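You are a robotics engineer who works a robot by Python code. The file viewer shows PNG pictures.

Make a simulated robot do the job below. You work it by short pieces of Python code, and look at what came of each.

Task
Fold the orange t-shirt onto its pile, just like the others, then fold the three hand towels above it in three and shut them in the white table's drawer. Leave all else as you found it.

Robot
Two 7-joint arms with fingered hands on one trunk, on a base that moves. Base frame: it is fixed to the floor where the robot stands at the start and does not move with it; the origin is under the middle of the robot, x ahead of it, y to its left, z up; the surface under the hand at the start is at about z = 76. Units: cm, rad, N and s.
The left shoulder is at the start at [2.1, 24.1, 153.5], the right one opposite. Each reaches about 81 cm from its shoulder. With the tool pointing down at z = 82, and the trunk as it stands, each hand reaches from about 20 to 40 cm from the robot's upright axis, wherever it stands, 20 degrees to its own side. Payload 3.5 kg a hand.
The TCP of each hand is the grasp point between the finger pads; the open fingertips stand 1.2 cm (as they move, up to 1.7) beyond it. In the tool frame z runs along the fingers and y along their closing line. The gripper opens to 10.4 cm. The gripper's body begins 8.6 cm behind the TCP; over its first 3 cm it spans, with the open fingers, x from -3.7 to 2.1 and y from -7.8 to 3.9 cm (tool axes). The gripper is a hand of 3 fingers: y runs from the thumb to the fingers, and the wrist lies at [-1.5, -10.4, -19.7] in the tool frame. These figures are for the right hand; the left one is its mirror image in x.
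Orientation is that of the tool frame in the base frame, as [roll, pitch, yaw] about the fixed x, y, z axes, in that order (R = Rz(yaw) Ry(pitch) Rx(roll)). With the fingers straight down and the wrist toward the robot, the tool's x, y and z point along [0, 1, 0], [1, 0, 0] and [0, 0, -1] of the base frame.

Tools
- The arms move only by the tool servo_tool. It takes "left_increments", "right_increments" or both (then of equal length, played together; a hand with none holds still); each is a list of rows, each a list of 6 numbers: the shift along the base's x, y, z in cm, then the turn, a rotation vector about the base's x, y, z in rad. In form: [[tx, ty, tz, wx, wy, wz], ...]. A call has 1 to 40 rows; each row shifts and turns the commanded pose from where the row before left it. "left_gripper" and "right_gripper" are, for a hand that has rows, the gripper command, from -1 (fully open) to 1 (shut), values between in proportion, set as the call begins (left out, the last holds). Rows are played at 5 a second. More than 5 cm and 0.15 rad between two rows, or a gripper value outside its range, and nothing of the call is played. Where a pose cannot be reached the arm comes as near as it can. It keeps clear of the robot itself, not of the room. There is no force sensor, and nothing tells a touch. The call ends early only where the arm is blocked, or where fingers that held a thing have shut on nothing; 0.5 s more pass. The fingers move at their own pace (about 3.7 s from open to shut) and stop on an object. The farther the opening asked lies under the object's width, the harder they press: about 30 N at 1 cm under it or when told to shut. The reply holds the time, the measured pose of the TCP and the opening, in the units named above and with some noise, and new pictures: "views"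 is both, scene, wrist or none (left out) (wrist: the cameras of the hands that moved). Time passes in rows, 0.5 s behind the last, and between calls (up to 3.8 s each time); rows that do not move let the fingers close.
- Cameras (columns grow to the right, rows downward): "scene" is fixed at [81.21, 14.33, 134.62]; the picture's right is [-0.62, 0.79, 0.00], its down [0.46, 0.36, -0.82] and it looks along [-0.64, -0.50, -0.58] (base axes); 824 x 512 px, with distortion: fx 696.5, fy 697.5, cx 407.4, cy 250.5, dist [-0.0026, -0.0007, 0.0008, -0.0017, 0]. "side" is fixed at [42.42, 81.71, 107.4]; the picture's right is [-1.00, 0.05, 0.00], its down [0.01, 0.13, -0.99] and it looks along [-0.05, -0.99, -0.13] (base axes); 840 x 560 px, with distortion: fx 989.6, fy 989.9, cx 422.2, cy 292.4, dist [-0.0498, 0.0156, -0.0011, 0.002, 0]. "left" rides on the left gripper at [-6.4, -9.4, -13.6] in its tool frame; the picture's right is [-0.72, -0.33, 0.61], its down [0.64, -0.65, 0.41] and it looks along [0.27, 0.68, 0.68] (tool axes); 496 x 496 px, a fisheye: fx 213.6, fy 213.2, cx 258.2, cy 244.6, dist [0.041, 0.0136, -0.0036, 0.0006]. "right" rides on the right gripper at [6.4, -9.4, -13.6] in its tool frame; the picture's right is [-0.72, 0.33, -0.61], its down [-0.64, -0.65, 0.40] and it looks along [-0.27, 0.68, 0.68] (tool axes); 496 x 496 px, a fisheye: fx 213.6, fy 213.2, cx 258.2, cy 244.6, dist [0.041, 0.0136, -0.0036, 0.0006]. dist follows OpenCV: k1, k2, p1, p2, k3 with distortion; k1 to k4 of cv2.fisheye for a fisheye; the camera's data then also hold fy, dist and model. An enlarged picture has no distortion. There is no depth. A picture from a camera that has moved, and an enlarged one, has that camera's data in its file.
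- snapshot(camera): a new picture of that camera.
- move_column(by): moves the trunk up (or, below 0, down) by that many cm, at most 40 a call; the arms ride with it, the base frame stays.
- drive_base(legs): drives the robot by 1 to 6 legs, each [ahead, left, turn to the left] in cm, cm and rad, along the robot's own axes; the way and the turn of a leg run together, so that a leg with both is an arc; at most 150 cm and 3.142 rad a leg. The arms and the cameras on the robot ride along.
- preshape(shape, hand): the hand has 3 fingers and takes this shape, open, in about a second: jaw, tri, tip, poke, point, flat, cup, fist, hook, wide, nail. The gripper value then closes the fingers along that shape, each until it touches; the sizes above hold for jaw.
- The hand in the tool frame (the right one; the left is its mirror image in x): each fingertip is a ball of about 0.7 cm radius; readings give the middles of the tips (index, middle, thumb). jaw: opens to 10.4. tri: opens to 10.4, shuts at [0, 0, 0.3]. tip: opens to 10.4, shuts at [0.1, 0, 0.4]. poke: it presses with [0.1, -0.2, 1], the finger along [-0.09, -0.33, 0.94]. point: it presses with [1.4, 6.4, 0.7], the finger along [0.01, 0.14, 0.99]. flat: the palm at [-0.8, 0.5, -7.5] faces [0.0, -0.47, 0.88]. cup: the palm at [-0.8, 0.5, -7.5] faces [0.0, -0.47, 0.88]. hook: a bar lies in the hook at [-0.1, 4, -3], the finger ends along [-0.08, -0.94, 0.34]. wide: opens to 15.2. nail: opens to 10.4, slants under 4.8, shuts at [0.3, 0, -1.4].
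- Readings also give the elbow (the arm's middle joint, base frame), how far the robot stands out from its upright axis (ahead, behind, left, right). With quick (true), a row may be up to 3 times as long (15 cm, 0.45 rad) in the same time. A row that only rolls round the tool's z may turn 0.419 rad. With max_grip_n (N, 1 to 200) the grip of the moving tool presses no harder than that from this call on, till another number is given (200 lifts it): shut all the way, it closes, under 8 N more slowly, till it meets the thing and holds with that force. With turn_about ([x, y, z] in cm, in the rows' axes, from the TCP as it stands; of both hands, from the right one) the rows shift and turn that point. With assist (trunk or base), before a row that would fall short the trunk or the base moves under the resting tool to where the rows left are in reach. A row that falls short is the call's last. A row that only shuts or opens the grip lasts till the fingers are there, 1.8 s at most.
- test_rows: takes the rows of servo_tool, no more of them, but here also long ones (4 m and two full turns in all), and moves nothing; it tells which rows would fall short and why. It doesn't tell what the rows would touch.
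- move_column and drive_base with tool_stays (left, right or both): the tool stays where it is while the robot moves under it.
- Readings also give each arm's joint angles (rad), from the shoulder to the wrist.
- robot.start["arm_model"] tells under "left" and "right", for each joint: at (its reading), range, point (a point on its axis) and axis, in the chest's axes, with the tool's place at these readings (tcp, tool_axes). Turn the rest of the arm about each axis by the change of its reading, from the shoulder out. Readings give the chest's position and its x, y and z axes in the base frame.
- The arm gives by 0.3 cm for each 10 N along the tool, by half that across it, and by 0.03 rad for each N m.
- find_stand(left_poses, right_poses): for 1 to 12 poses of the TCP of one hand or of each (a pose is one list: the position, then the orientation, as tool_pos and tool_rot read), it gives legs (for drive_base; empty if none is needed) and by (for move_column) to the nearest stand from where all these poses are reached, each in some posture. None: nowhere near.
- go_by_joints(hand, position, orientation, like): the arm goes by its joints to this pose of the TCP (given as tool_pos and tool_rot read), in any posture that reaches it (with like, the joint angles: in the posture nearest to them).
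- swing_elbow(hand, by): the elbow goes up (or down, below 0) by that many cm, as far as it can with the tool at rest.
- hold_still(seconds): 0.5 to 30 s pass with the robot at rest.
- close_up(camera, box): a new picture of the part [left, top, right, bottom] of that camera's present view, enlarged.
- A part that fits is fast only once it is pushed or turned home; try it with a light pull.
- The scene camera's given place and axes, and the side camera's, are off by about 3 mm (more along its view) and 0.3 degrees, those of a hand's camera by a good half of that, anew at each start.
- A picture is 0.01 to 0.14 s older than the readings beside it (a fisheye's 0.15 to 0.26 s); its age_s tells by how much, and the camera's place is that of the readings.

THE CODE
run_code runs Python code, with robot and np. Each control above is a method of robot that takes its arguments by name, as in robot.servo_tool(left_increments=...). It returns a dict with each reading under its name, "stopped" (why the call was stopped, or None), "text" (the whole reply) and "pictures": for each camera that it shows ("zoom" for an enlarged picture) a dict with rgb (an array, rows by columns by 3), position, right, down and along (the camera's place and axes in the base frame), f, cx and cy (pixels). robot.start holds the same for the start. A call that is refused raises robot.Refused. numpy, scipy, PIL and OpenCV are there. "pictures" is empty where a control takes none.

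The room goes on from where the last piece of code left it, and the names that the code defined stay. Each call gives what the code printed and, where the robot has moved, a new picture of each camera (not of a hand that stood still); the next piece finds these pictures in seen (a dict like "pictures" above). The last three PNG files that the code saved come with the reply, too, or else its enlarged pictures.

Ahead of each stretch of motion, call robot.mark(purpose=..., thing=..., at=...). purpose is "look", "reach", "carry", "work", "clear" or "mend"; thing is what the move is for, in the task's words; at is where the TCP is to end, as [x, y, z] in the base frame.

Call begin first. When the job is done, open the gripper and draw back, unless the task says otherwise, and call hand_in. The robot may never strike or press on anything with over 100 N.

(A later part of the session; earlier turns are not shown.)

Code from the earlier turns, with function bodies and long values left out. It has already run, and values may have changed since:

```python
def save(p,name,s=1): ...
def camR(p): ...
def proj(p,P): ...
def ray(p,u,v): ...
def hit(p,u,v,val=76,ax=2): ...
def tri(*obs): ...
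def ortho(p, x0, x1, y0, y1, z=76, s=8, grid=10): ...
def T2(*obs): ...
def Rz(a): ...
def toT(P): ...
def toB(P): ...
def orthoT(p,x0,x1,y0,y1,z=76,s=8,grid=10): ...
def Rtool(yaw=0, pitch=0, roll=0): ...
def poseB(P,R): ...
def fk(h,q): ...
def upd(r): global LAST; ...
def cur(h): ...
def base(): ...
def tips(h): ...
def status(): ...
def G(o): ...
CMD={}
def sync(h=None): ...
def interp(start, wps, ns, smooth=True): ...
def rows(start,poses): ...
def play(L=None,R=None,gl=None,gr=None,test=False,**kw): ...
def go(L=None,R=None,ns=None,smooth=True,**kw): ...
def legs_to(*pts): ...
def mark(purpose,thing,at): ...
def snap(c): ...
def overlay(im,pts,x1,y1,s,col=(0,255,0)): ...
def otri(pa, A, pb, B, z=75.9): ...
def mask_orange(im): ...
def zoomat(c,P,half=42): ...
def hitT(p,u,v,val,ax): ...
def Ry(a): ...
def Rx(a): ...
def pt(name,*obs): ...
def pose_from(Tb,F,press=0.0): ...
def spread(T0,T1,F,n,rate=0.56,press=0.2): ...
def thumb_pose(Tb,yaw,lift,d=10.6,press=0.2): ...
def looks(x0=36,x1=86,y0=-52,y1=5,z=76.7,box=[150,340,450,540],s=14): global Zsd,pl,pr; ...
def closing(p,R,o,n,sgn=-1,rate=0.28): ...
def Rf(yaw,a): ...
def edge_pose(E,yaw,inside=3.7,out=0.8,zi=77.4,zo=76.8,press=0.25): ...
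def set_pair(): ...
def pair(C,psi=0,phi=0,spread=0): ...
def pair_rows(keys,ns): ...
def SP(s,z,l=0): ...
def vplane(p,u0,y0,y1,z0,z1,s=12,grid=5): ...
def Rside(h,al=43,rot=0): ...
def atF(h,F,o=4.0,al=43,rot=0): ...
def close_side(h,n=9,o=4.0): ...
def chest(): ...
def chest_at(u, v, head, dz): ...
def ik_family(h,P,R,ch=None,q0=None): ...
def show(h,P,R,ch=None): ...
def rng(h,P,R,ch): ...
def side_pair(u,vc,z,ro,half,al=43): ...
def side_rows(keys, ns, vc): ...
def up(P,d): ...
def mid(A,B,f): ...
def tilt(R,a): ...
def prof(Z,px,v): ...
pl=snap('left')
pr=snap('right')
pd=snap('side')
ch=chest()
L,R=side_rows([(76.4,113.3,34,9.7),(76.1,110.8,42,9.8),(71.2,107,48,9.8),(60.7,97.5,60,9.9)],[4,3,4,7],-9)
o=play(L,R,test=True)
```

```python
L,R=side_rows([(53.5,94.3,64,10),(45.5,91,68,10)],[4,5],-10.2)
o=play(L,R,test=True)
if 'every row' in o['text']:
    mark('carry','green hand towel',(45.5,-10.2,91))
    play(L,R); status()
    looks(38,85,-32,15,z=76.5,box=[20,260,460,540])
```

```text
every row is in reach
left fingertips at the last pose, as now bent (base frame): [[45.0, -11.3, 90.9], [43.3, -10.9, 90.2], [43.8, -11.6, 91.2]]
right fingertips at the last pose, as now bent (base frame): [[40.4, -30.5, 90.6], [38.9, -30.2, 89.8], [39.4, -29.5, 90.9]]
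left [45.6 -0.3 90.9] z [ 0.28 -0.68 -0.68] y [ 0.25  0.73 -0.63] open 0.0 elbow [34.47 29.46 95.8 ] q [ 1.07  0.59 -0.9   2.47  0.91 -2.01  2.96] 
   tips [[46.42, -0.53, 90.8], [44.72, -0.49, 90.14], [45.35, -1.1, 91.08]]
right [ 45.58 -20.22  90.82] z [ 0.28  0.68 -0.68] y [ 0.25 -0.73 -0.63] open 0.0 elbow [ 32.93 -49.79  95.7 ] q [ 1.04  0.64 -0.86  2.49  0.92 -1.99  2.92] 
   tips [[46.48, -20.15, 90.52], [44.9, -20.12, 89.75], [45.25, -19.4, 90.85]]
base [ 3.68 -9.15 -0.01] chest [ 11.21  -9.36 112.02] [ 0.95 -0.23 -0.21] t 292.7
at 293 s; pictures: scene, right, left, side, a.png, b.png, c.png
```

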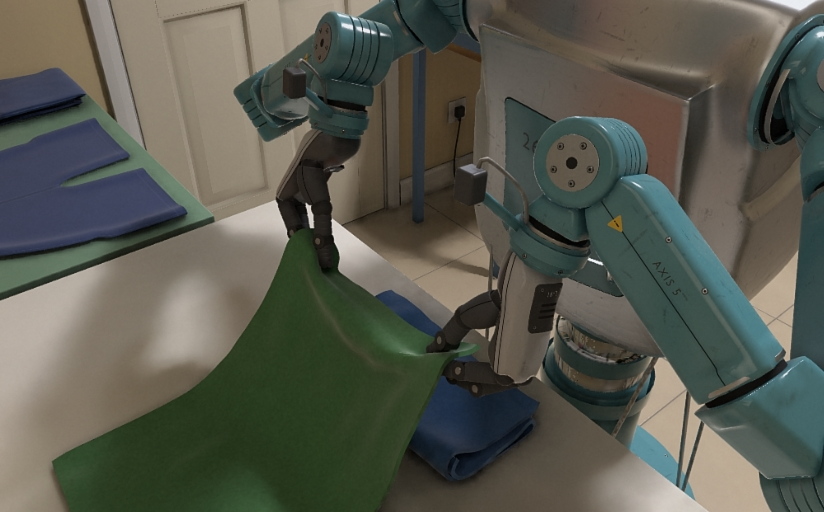

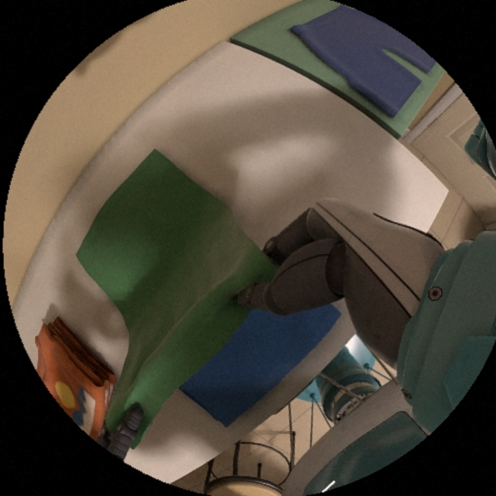

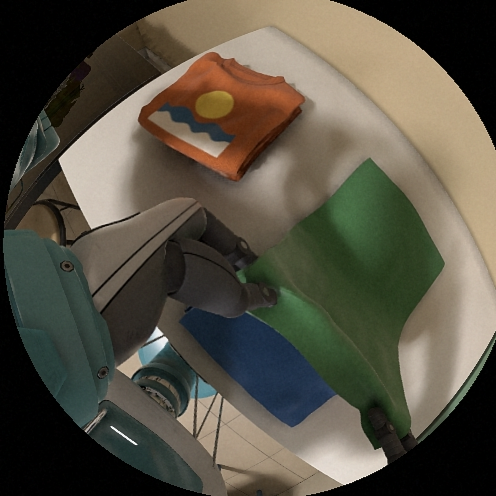

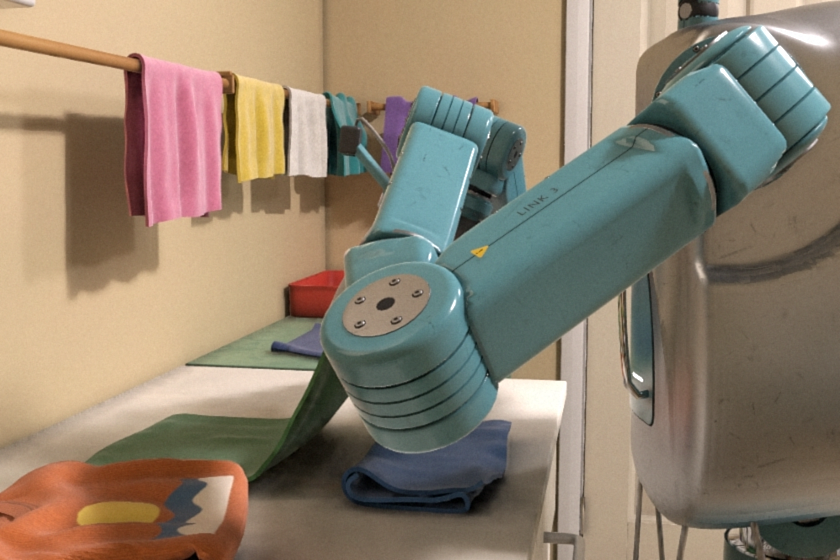

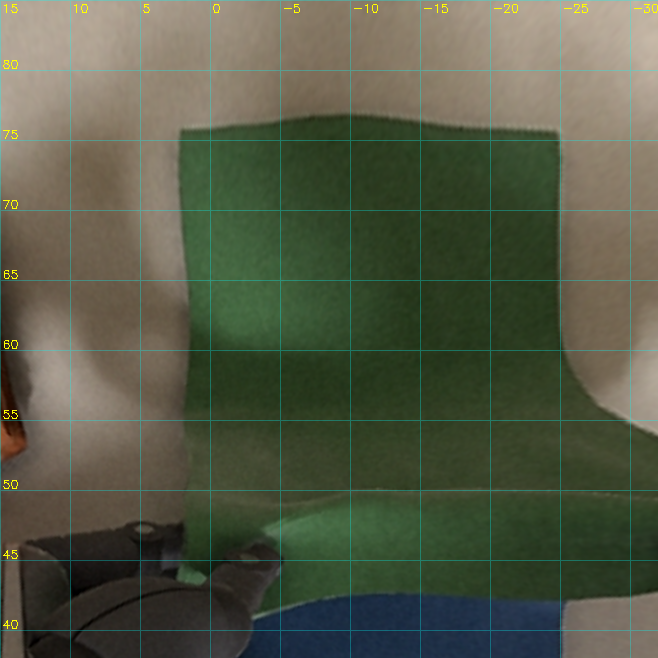

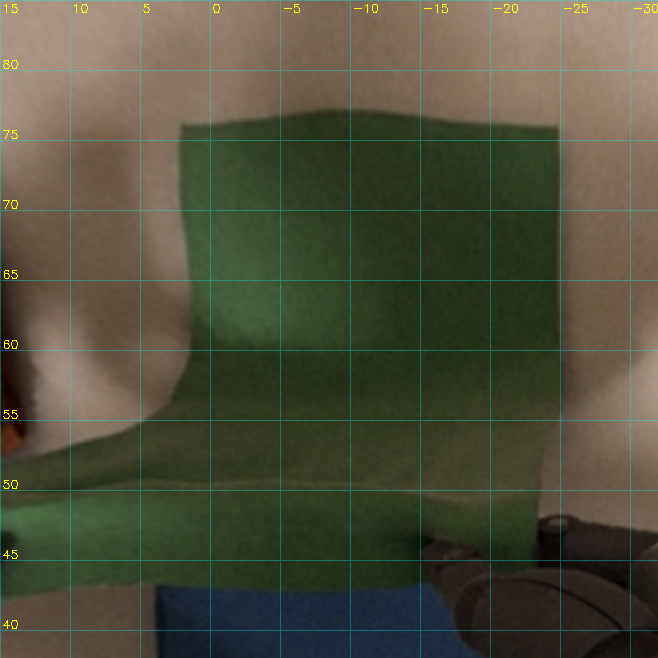

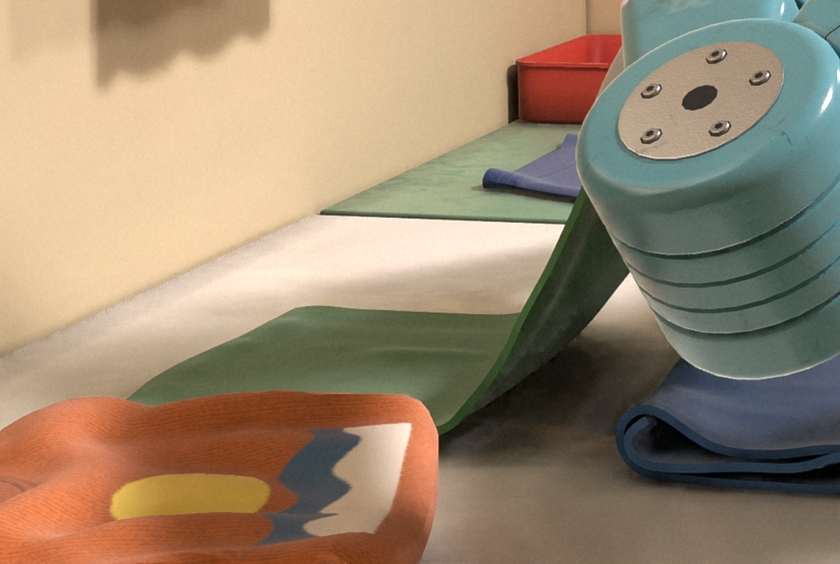

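```python
L,R=side_rows([(47.2,87.5,84,10.2),(49.6,83.6,104,10.3),(52.9,80.1,122,10.3)],[4,4,4],-11.3)
o=play(L,R,test=True)
if 'every row' in o['text']:
    mark('work','green hand towel',(52.9,-11.3,80))
    play(L,R); status()
    looks(38,80,-32,10,z=76.5,box=[130,360,450,550],s=15)
```

```text
every row is in reach
left fingertips at the last pose, as now bent (base frame): [[51.6, -13.7, 79.3], [50.1, -13.3, 80.3], [51.1, -14.2, 80.4]]
right fingertips at the last pose, as now bent (base frame): [[46.8, -33.5, 79.1], [45.2, -33.2, 79.8], [46.5, -32.6, 80.2]]
left [52.96 -1.2  80.08] z [-0.39 -0.68 -0.62] y [-0.36  0.73 -0.58] open 0.0 elbow [ 41.07  21.69 101.7 ] q [ 1.41  0.33 -1.34  1.11  1.69 -1.84  2.4 ] 
   tips [[53.36, -1.43, 79.36], [51.83, -1.38, 80.35], [52.96, -2.0, 80.39]]
right [ 53.01 -21.48  80.  ] z [-0.38  0.69 -0.62] y [-0.37 -0.73 -0.58] open 0.0 elbow [ 40.08 -43.14 102.2 ] q [ 1.42  0.41 -1.36  1.14  1.7  -1.84  2.35] 
   tips [[53.31, -21.32, 79.29], [51.74, -21.37, 79.93], [52.76, -20.76, 80.4]]
base [ 3.67 -9.16 -0.01] chest [ 11.14  -9.36 112.  ] [ 0.95 -0.23 -0.21] t 295.9
at 296 s; pictures: scene, right, left, side, a.png, b.png, c.png
```

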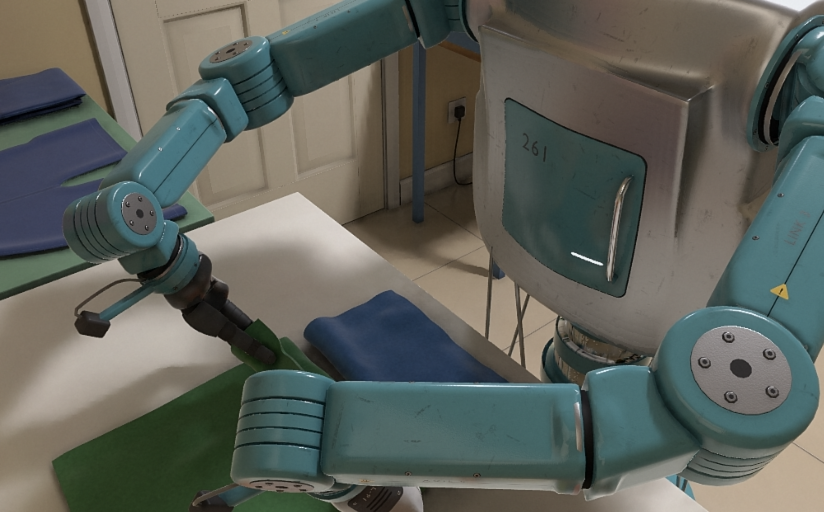

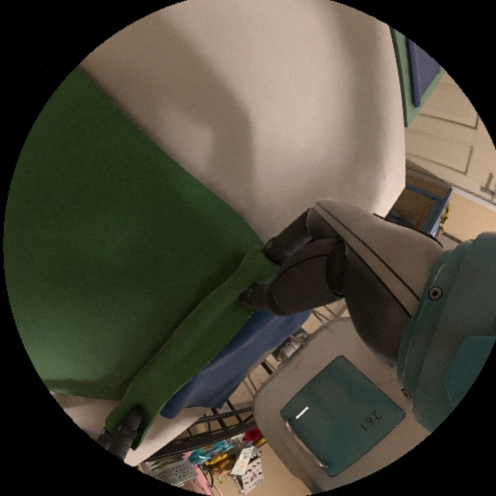

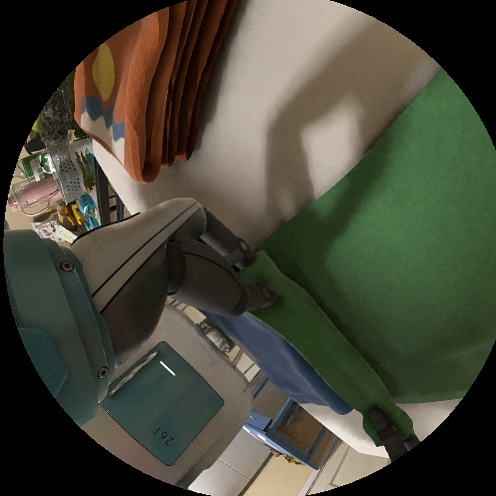

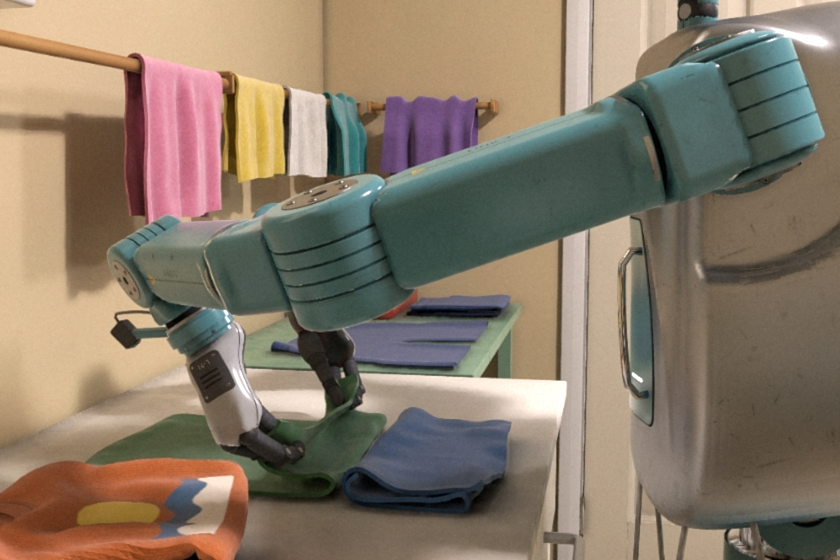

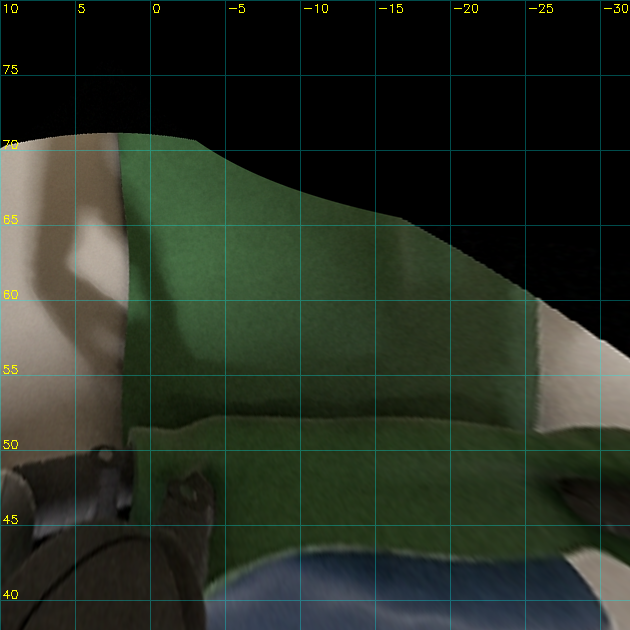

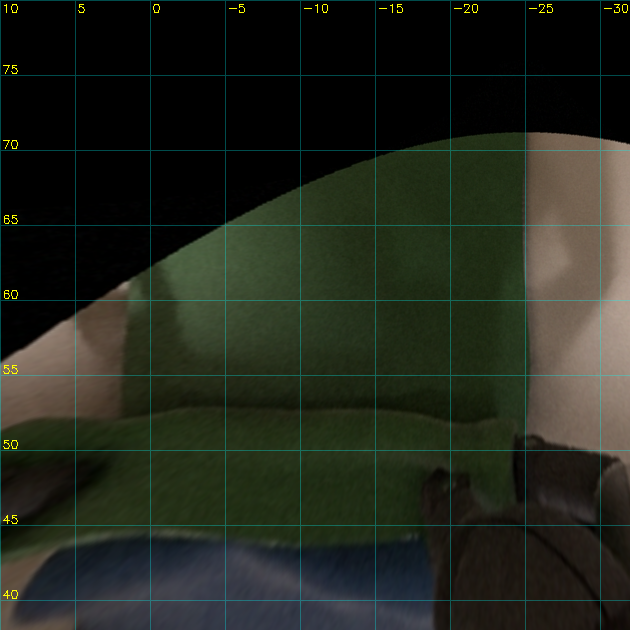

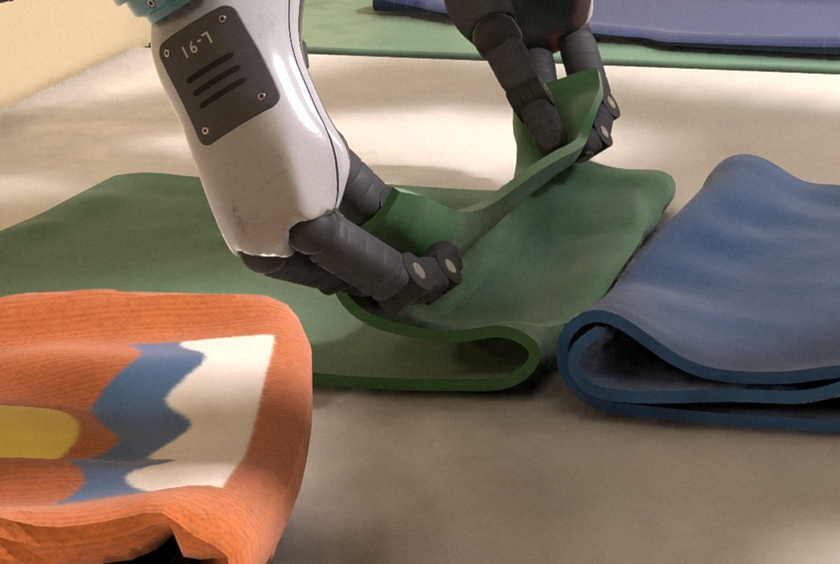

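```python
L,R=side_rows([(53.1,80.05,122,10.1),(53.7,80,120,9.9),(56.4,79.9,112,9.7),(59.4,80.3,103,9.7),(61.6,82.7,94,9.7)],[2,3,3,3,3],-11.3)
o=play(L,R,test=True)
if 'every row' in o['text']:
    mark('work','green hand towel',(61.6,-11.3,82.7))
    play(L,R,gl=G(3.4),gr=G(3.4)); status()
    looks(40,82,-32,10,z=76.6,box=[60,360,450,550],s=16)
```

```text
every row is in reach
left fingertips at the last pose, as now bent (base frame): [[60.2, -16.4, 82.2], [58.4, -16.0, 82.3], [59.2, -16.8, 82.9]]
right fingertips at the last pose, as now bent (base frame): [[55.6, -34.9, 82.0], [54.0, -34.7, 81.9], [54.9, -34.0, 82.7]]
left [61.69 -1.61 82.59] z [-0.05 -0.68 -0.73] y [-0.05  0.73 -0.68] open 3.49 elbow [ 41.28  23.38 103.9 ] q [ 1.49  0.39 -1.33  1.27  1.4  -1.58  2.43] 
   tips [[62.14, -0.08, 80.55], [60.43, -0.14, 80.73], [61.76, -3.54, 84.04]]
right [ 61.69 -21.03  82.53] z [-0.05  0.68 -0.73] y [-0.05 -0.73 -0.68] open 3.29 elbow [ 40.06 -44.79 104.2 ] q [ 1.49  0.47 -1.34  1.31  1.42 -1.57  2.37] 
   tips [[62.13, -22.56, 80.59], [60.44, -22.53, 80.67], [61.76, -18.97, 84.0]]
base [ 3.68 -9.15 -0.01] chest [ 11.2   -9.35 111.98] [ 0.95 -0.23 -0.21] t 299.2
at 299 s; pictures: scene, right, left, side, a.png, b.png, c.png
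```

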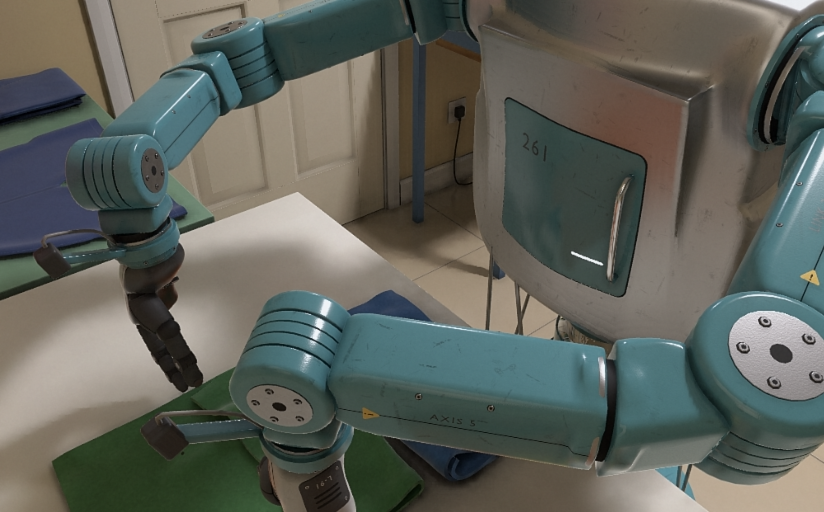

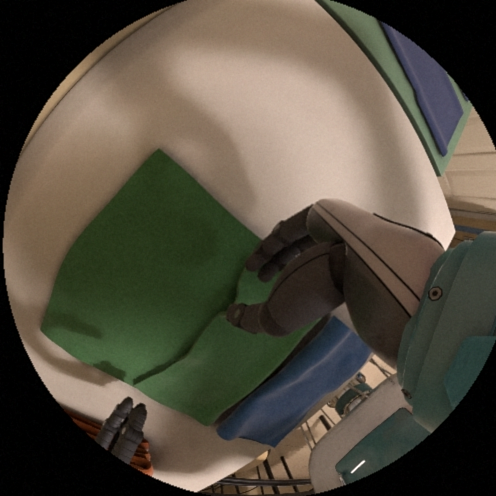

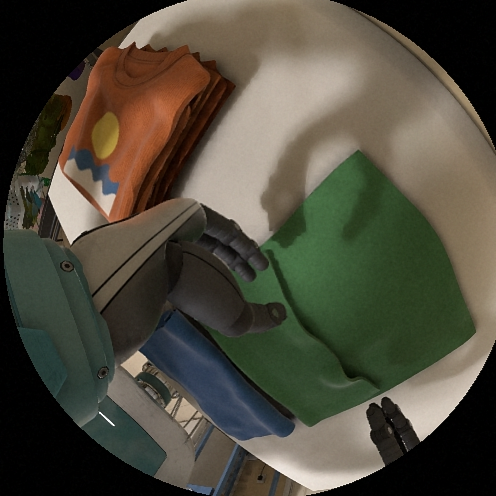

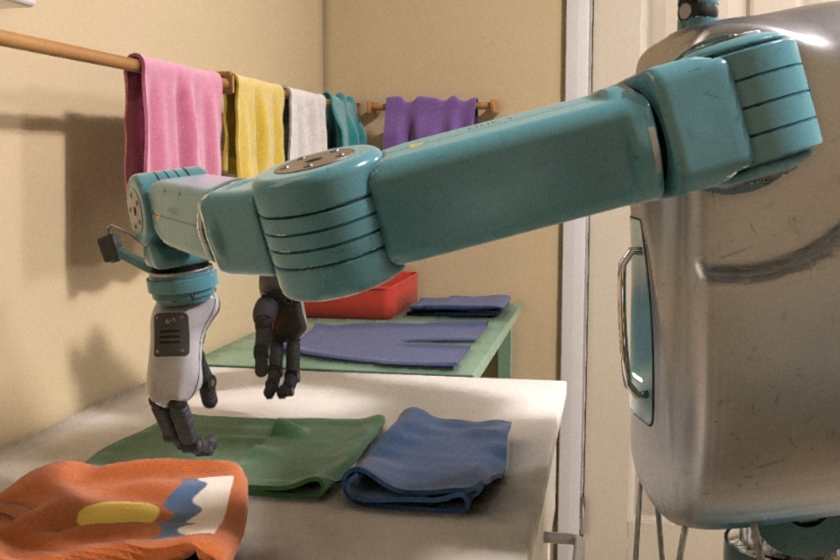

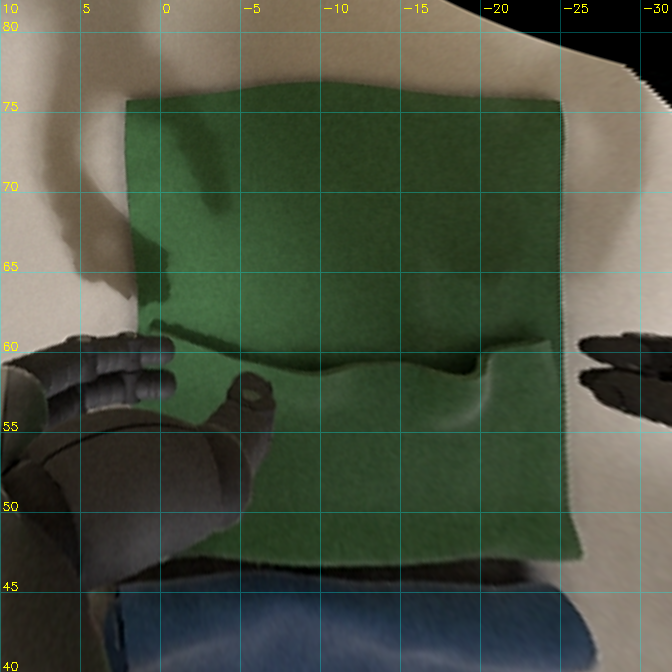

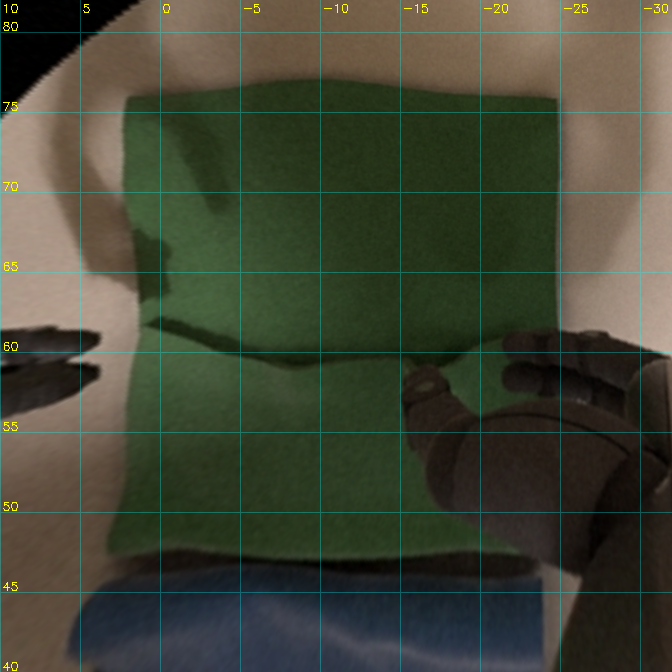

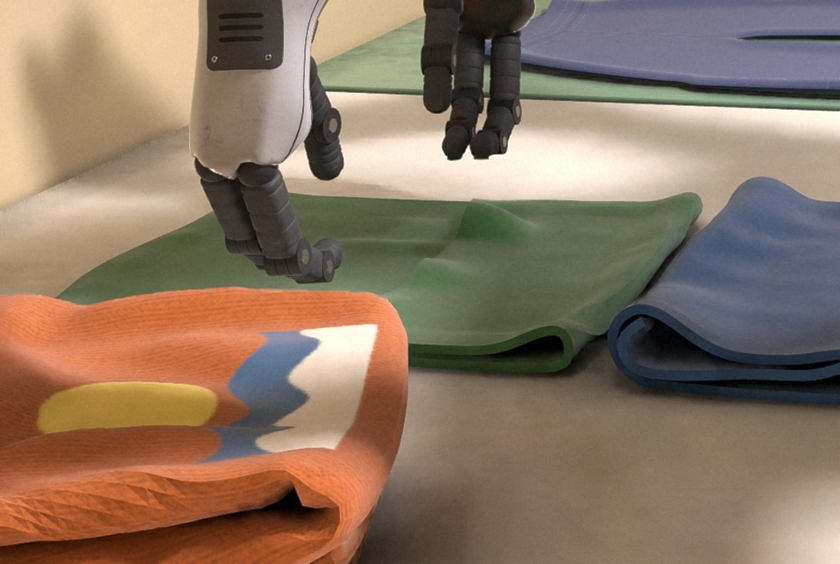

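```python
PL=edge_pose((76.1,-2.2),0,inside=4.8,out=0.9,zi=77.2,press=0.28); PR=edge_pose((76.0,-20.7),0,inside=4.8,out=0.9,zi=77.2,press=0.28)
Lw=[(PL[0]+[-3,0,5.5],mid(CMD['left'][1],PL[1],.72)),up(PL,1.6),PL]
Rw=[(PR[0]+[-3,0,5.5],mid(CMD['right'][1],PR[1],.72)),up(PR,1.6),PR]
o=go(Lw,Rw,[10,4,2],test=True)
if 'every row' in o['text']:
    mark('reach','green hand towel',(PL[0]+PR[0])/2)
    go(Lw,Rw,[10,4,2],gl=G(4.3),gr=G(4.3)); status()
    looks(58,88,-31,9,z=76.5,box=[30,340,330,520],s=18)
```

```text
every row is in reach
left fingertips at the last pose, as now bent (base frame): [[73.8, -20.7, 76.5], [74.2, -19.0, 76.5], [69.3, -19.0, 76.8]]
right fingertips at the last pose, as now bent (base frame): [[69.7, -37.5, 76.4], [69.3, -39.1, 76.4], [64.8, -36.9, 76.7]]
left [74.31 -2.26 77.33] z [-0.05 -0.   -1.  ] y [ 1.   -0.   -0.05] open 4.39 elbow [ 42.61  14.86 104.4 ] q [ 1.54  0.1  -1.66  0.79  1.   -0.91  0.93] 
   tips [[76.96, -2.82, 76.78], [77.06, -1.07, 76.88], [71.32, -2.22, 77.14]]
right [ 74.19 -20.78  77.33] z [-0.05  0.01 -1.  ] y [ 1.   -0.   -0.05] open 4.25 elbow [ 42.17 -37.29 104.4 ] q [ 1.54  0.22 -1.64  0.89  0.99 -0.9   0.91] 
   tips [[77.01, -20.19, 76.87], [76.97, -21.84, 76.79], [71.22, -20.8, 77.11]]
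base [ 3.67 -9.16 -0.01] chest [ 11.05  -9.36 112.06] [ 0.95 -0.23 -0.2 ] t 303.0
at 303 s; pictures: scene, right, left, side, a.png, b.png, c.png
```

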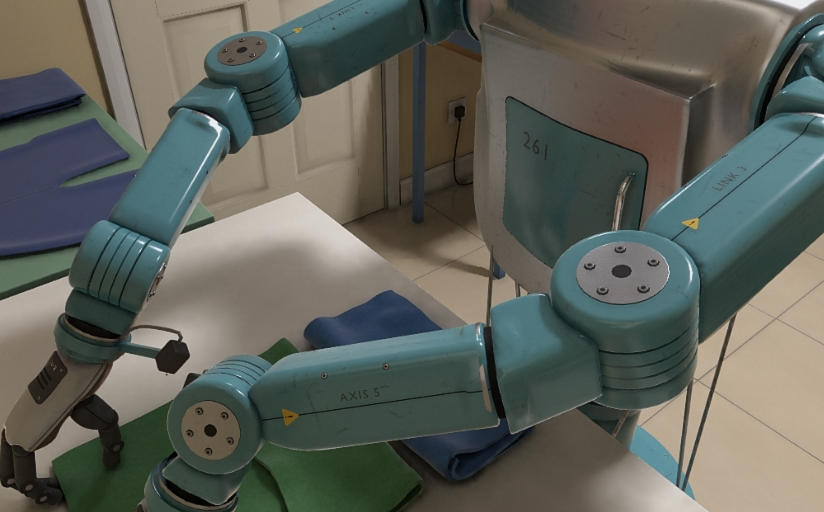

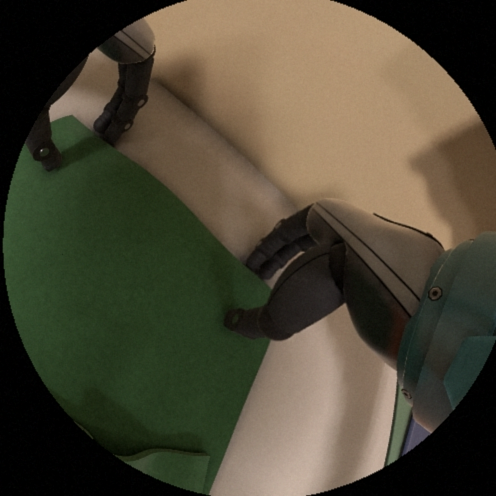

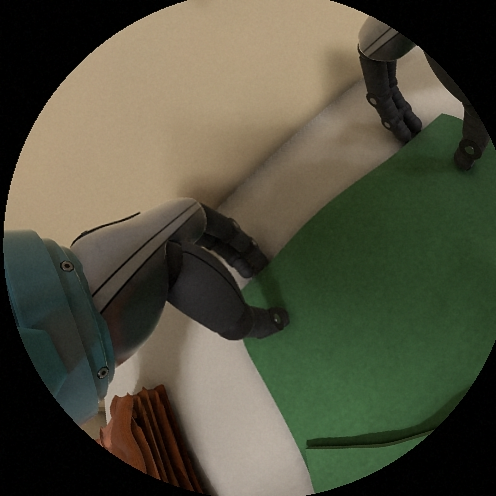

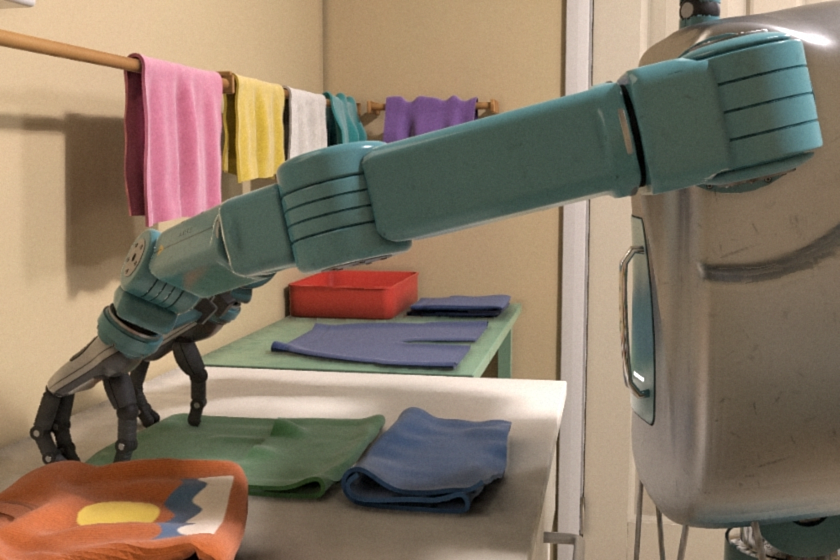

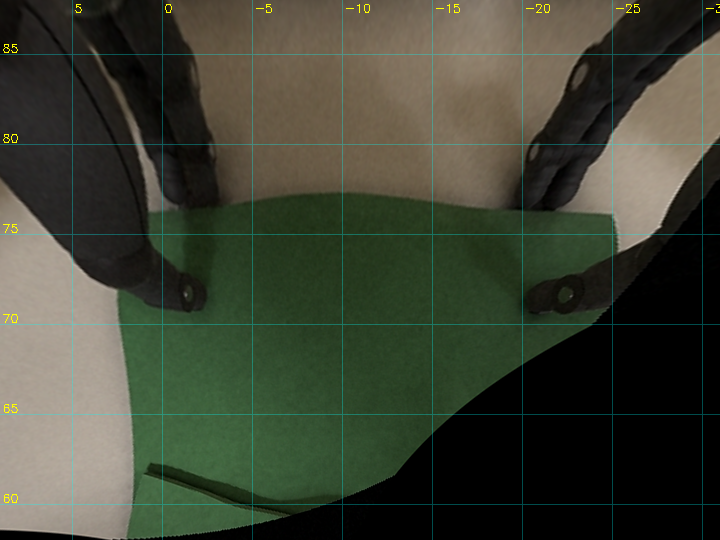

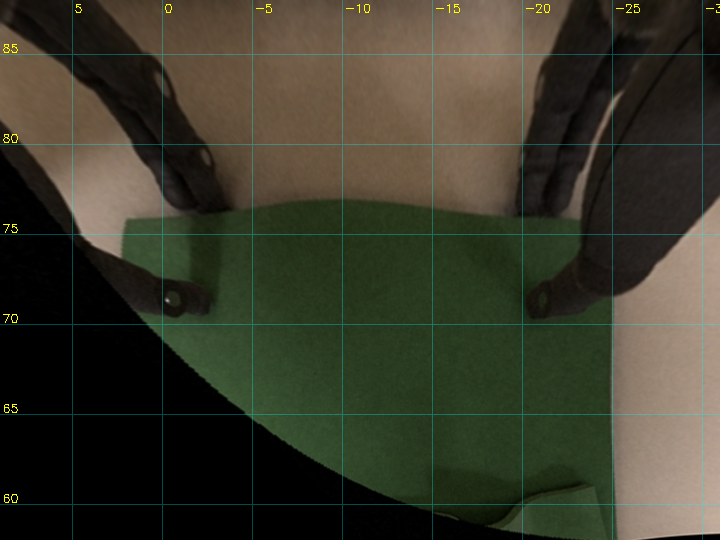

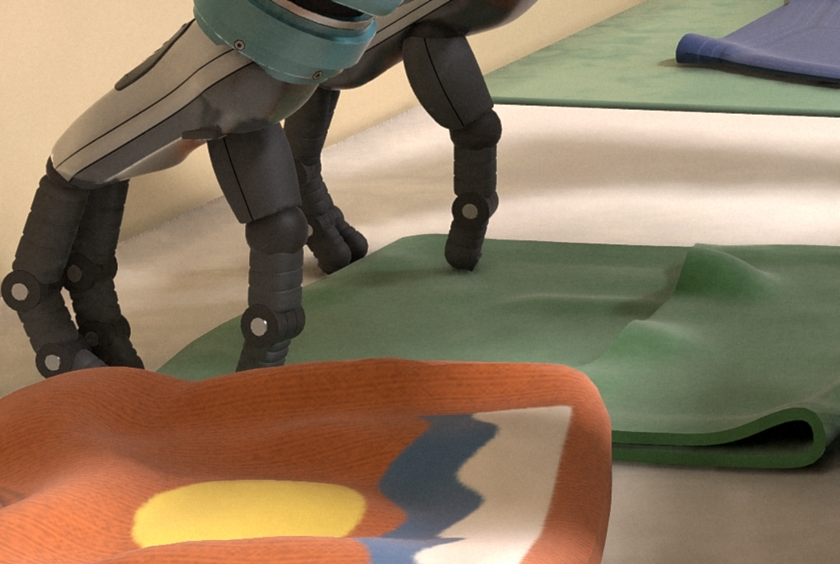

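```python
play(closing(*PL,4.3,10,-1),closing(*PR,4.3,10,-1),gl=1,gr=1); status()
def gap(h):
    T=tips(h); R=cur(h)[1]; return round(float(((T[0]+T[1])/2-T[2])@R[:,1]),2)
print('gaps',gap('left'),gap('right'))
a=zoomat('left',cur('right')[0],45); b=zoomat('right',cur('left')[0],45)
save(np.hstack([b['rgb'],a['rgb']]),'a.png')
save(robot.close_up(camera='side',box=[30,340,330,520])['pictures']['zoom'],'b.png')
```

```text
left [72.28 -2.18 77.43] z [-0.05 -0.   -1.  ] y [ 1.   -0.01 -0.05] open 0.0 elbow [ 42.56  17.21 104.5 ] q [ 1.55  0.18 -1.67  0.98  0.94 -0.96  1.04] 
   tips [[72.66, -2.82, 76.92], [72.67, -1.61, 77.0], [71.16, -2.36, 77.07]]
right [ 72.07 -20.55  77.31] z [-0.05  0.01 -1.  ] y [ 1.    0.   -0.05] open 0.0 elbow [ 41.76 -39.44 104.4 ] q [ 1.54  0.29 -1.66  1.07  0.93 -0.95  1.02] 
   tips [[72.73, -19.94, 76.9], [72.4, -21.6, 76.94], [71.13, -20.64, 77.07]]
base [ 3.67 -9.15 -0.01] chest [ 11.03  -9.32 112.04] [ 0.95 -0.23 -0.2 ] t 305.5
gaps 1.5 1.45
at 306 s; pictures: scene, right, left, side, a.png, b.png
```

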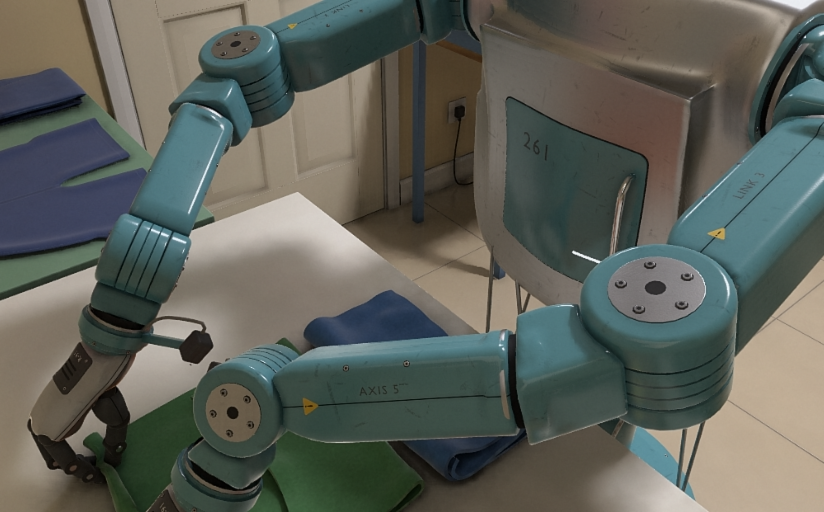

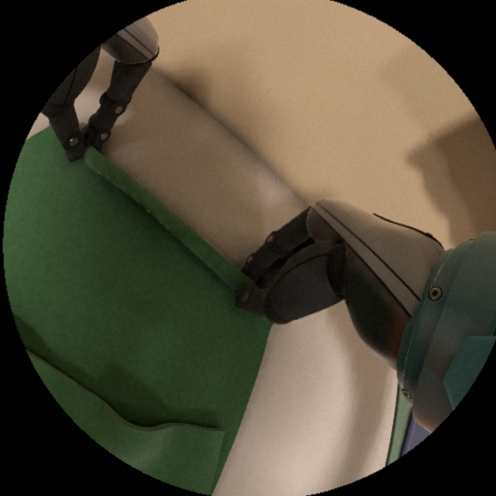

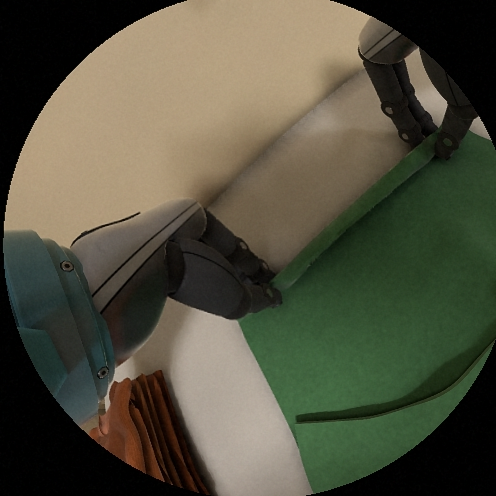

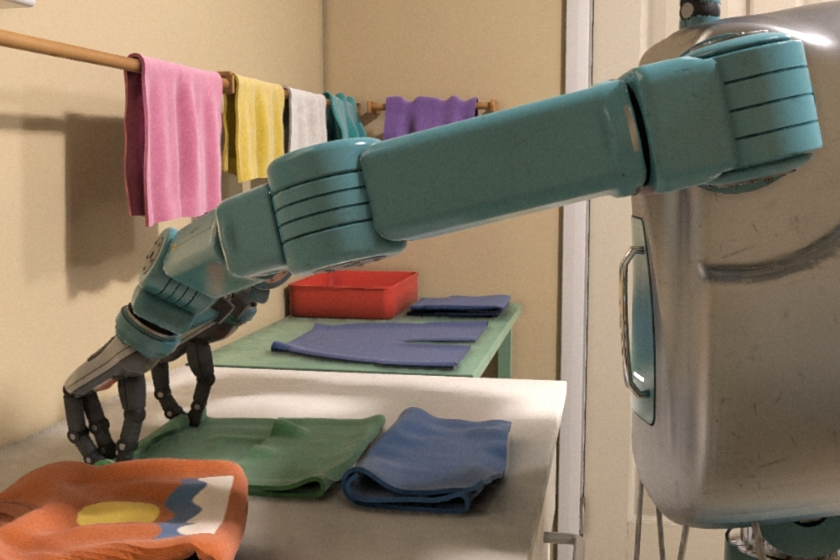

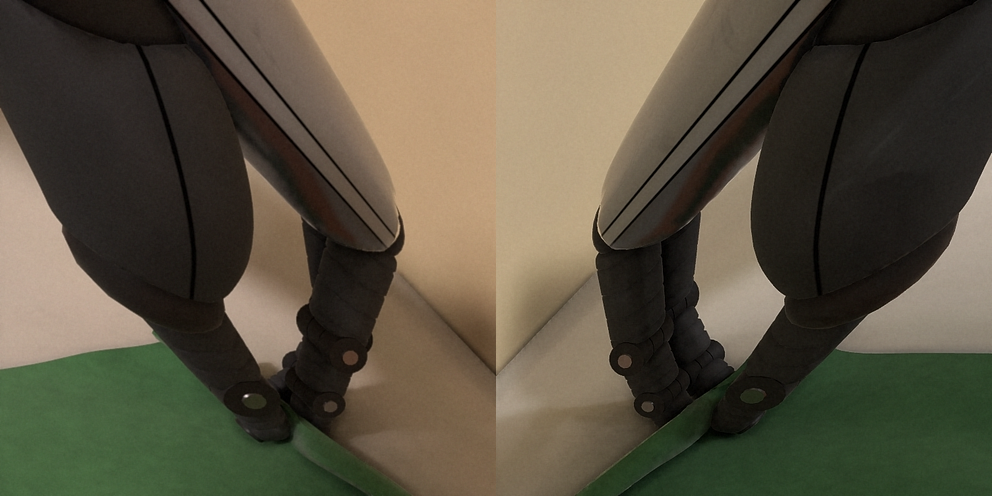

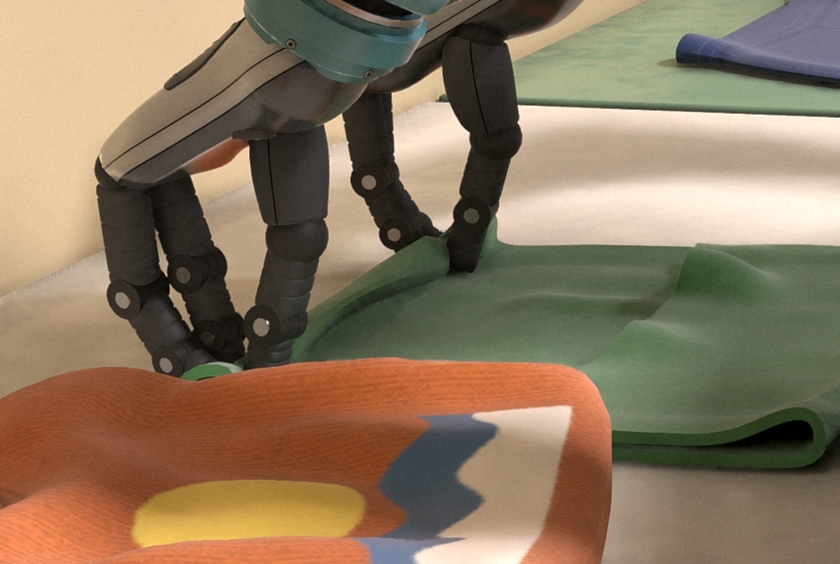

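```python
RL=PL[1];RR=PR[1]
K=[(71.3,80,0),(67.5,83,4),(62,83.8,11),(57,82.3,18),(53.7,79.9,24)]
Lw=[((u,-2.3,z),tilt(RL,a)) for u,z,a in K]; Rw=[((u,-20.7,z),tilt(RR,a)) for u,z,a in K]
o=go(Lw,Rw,[3,3,3,3,3],test=True)
if 'every row' in o['text']:
    mark('work','green hand towel',(53.7,-11.5,80))
    go(Lw,Rw,[3,3,3,3,3]); status(); print('gaps',gap('left'),gap('right'))
    Zs=robot.close_up(camera='scene',box=[130,300,460,512])['pictures']['zoom']; save(Zs,'a.png')
    Zsd=robot.close_up(camera='side',box=[130,360,430,540])['pictures']['zoom']; save(Zsd,'b.png')
    save(orthoT(Zs,42,68,-30,8,z=77.8,s=20,grid=5),'c.png')
```

```text
every row is in reach
left fingertips at the last pose, as now bent (base frame): [[52.1, -15.6, 79.5], [52.4, -14.4, 79.6], [50.8, -14.8, 79.0]]
right fingertips at the last pose, as now bent (base frame): [[48.4, -32.2, 79.6], [47.7, -33.8, 79.4], [46.7, -32.6, 79.1]]
left [53.76 -2.34 79.74] z [ 0.36  0.   -0.93] y [ 0.93 -0.    0.36] open 0.0 elbow [ 39.85  25.92 102.2 ] q [ 1.47  0.47 -1.9   2.13  0.09 -1.61  1.87] 
   tips [[54.32, -2.99, 79.43], [54.46, -1.6, 79.41], [52.91, -2.56, 79.02]]
right [ 53.76 -20.74  79.74] z [ 0.36  0.   -0.93] y [ 0.93 -0.    0.36] open 0.0 elbow [ 36.84 -49.36 101.7 ] q [ 1.42  0.64 -1.86  2.2   0.02 -1.53  1.8 ] 
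   tips [[54.5, -20.04, 79.64], [54.33, -21.79, 79.52], [53.05, -20.93, 79.31]]
base [ 3.68 -9.15 -0.01] chest [ 11.21  -9.36 111.96] [ 0.95 -0.23 -0.21] t 309.2
gaps 1.52 1.37
at 309 s; pictures: scene, right, left, side, a.png, b.png, c.png
```

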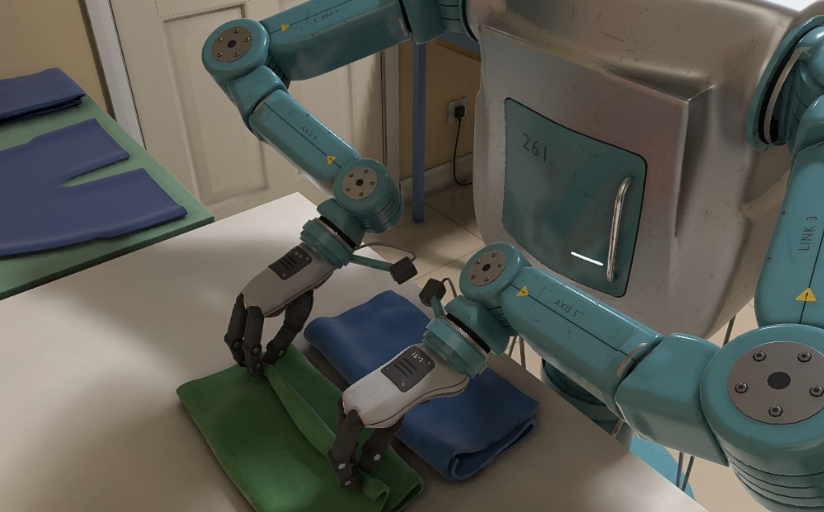

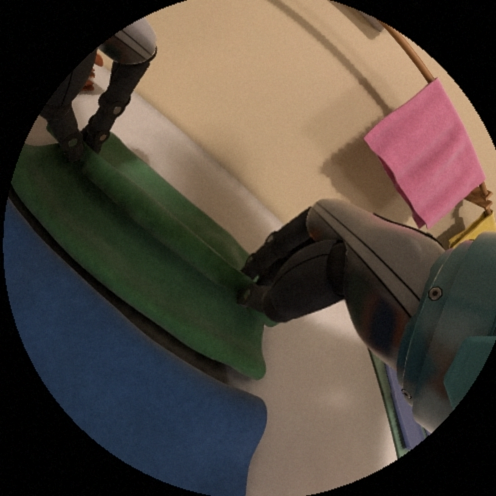

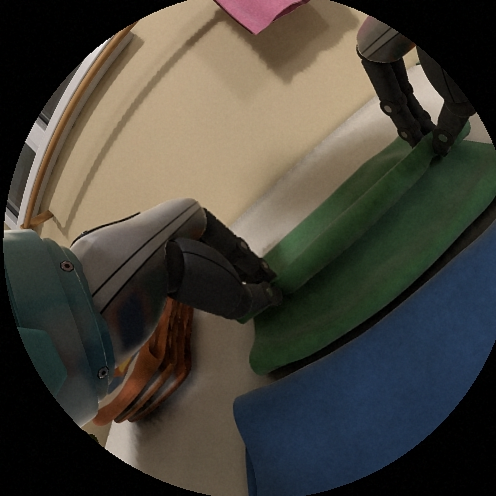

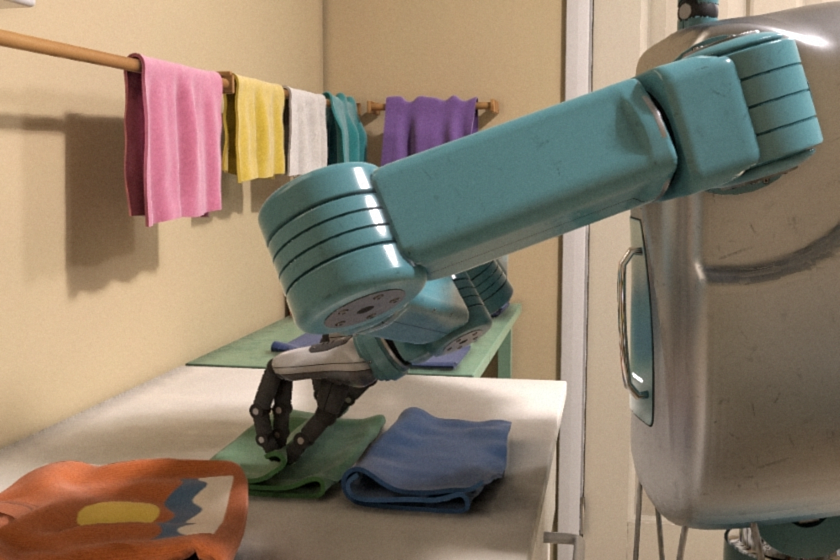

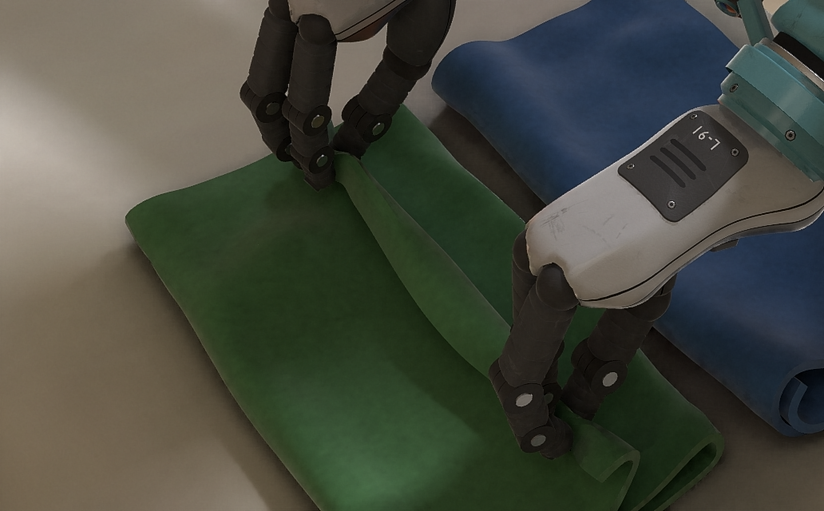

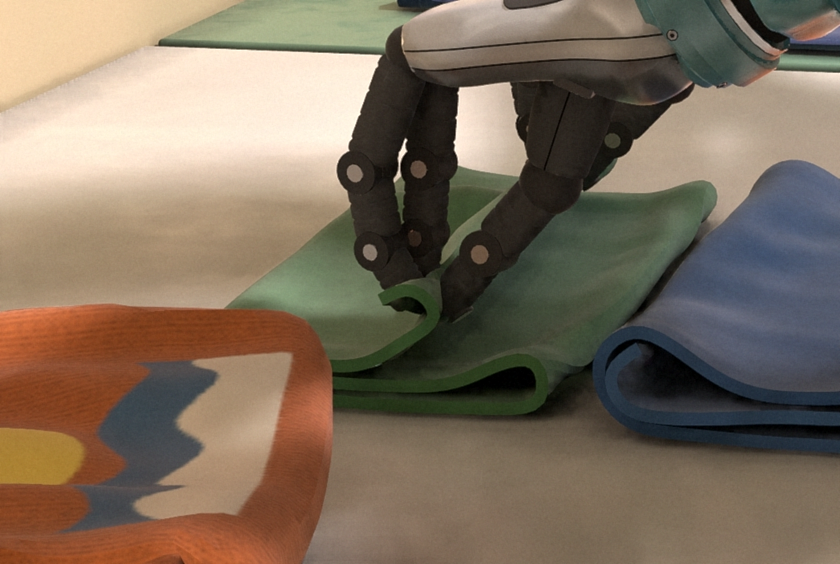

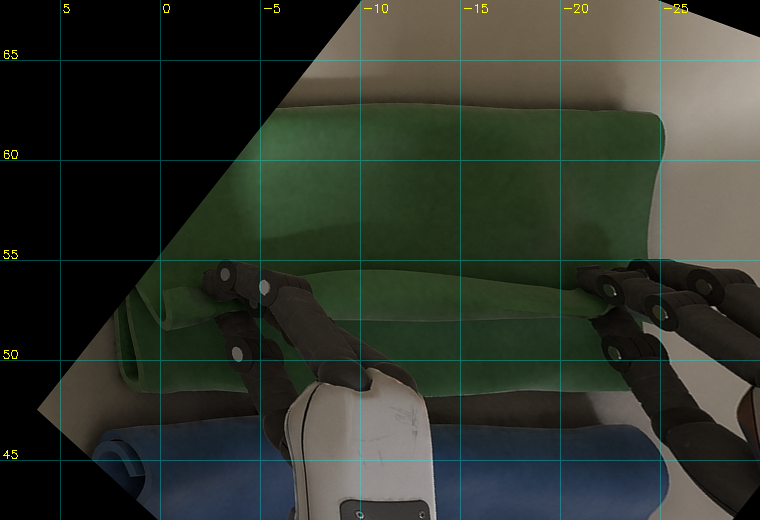

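```python
K=[(52.9,79.9,23),(50.6,80.3,14),(50.5,85.5,6)]
Lw=[((u,-2.3,z),tilt(RL,a)) for u,z,a in K]; Rw=[((u,-20.7,z),tilt(RR,a)) for u,z,a in K]
o=go(Lw,Rw,[4,4,3],test=True)
if 'every row' in o['text']:
    mark('clear','green hand towel',(50.5,-11.5,85.5))
    go(Lw,Rw,[4,4,3],gl=G(2.4),gr=G(2.4)); status()
    Zs=robot.close_up(camera='scene',box=[130,300,460,512])['pictures']['zoom']; save(Zs,'a.png')
    Zsd=robot.close_up(camera='side',box=[130,360,430,540])['pictures']['zoom']; save(Zsd,'b.png')
    Zl=zoomat('left',(79,-37,110),50); Zr=zoomat('right',(79,-37,110),70)
    save(np.hstack([vplane(Zl,78.3,-58,-20,95,125,s=16),vplane(Zr,78.3,-58,-20,95,125,s=16)]),'c.png')
```

```text
every row is in reach
left fingertips at the last pose, as now bent (base frame): [[48.9, -14.8, 84.9], [49.3, -13.5, 84.9], [47.6, -14.0, 85.0]]
right fingertips at the last pose, as now bent (base frame): [[45.2, -31.5, 84.9], [44.6, -33.1, 84.9], [43.5, -31.9, 85.1]]
left [50.56 -2.32 85.38] z [ 0.05 -0.   -1.  ] y [ 1.   -0.    0.05] open 2.63 elbow [ 40.49  27.1  106.9 ] q [ 1.62  0.52 -1.68  2.22  0.66 -1.62  1.73] 
   tips [[52.51, -2.89, 85.14], [52.47, -1.25, 85.22], [48.67, -2.3, 84.94]]
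right [ 50.54 -20.72  85.3 ] z [ 0.05  0.01 -1.  ] y [ 1.   -0.    0.05] open 2.56 elbow [ 37.78 -50.27 106.5 ] q [ 1.59  0.68 -1.65  2.29  0.63 -1.56  1.65] 
   tips [[52.38, -20.14, 85.02], [52.52, -21.91, 85.07], [48.61, -20.75, 84.88]]
base [ 3.67 -9.16 -0.01] chest [ 11.2   -9.35 111.94] [ 0.95 -0.23 -0.21] t 311.9
at 312 s; pictures: scene, right, left, side, a.png, b.png, c.png
```

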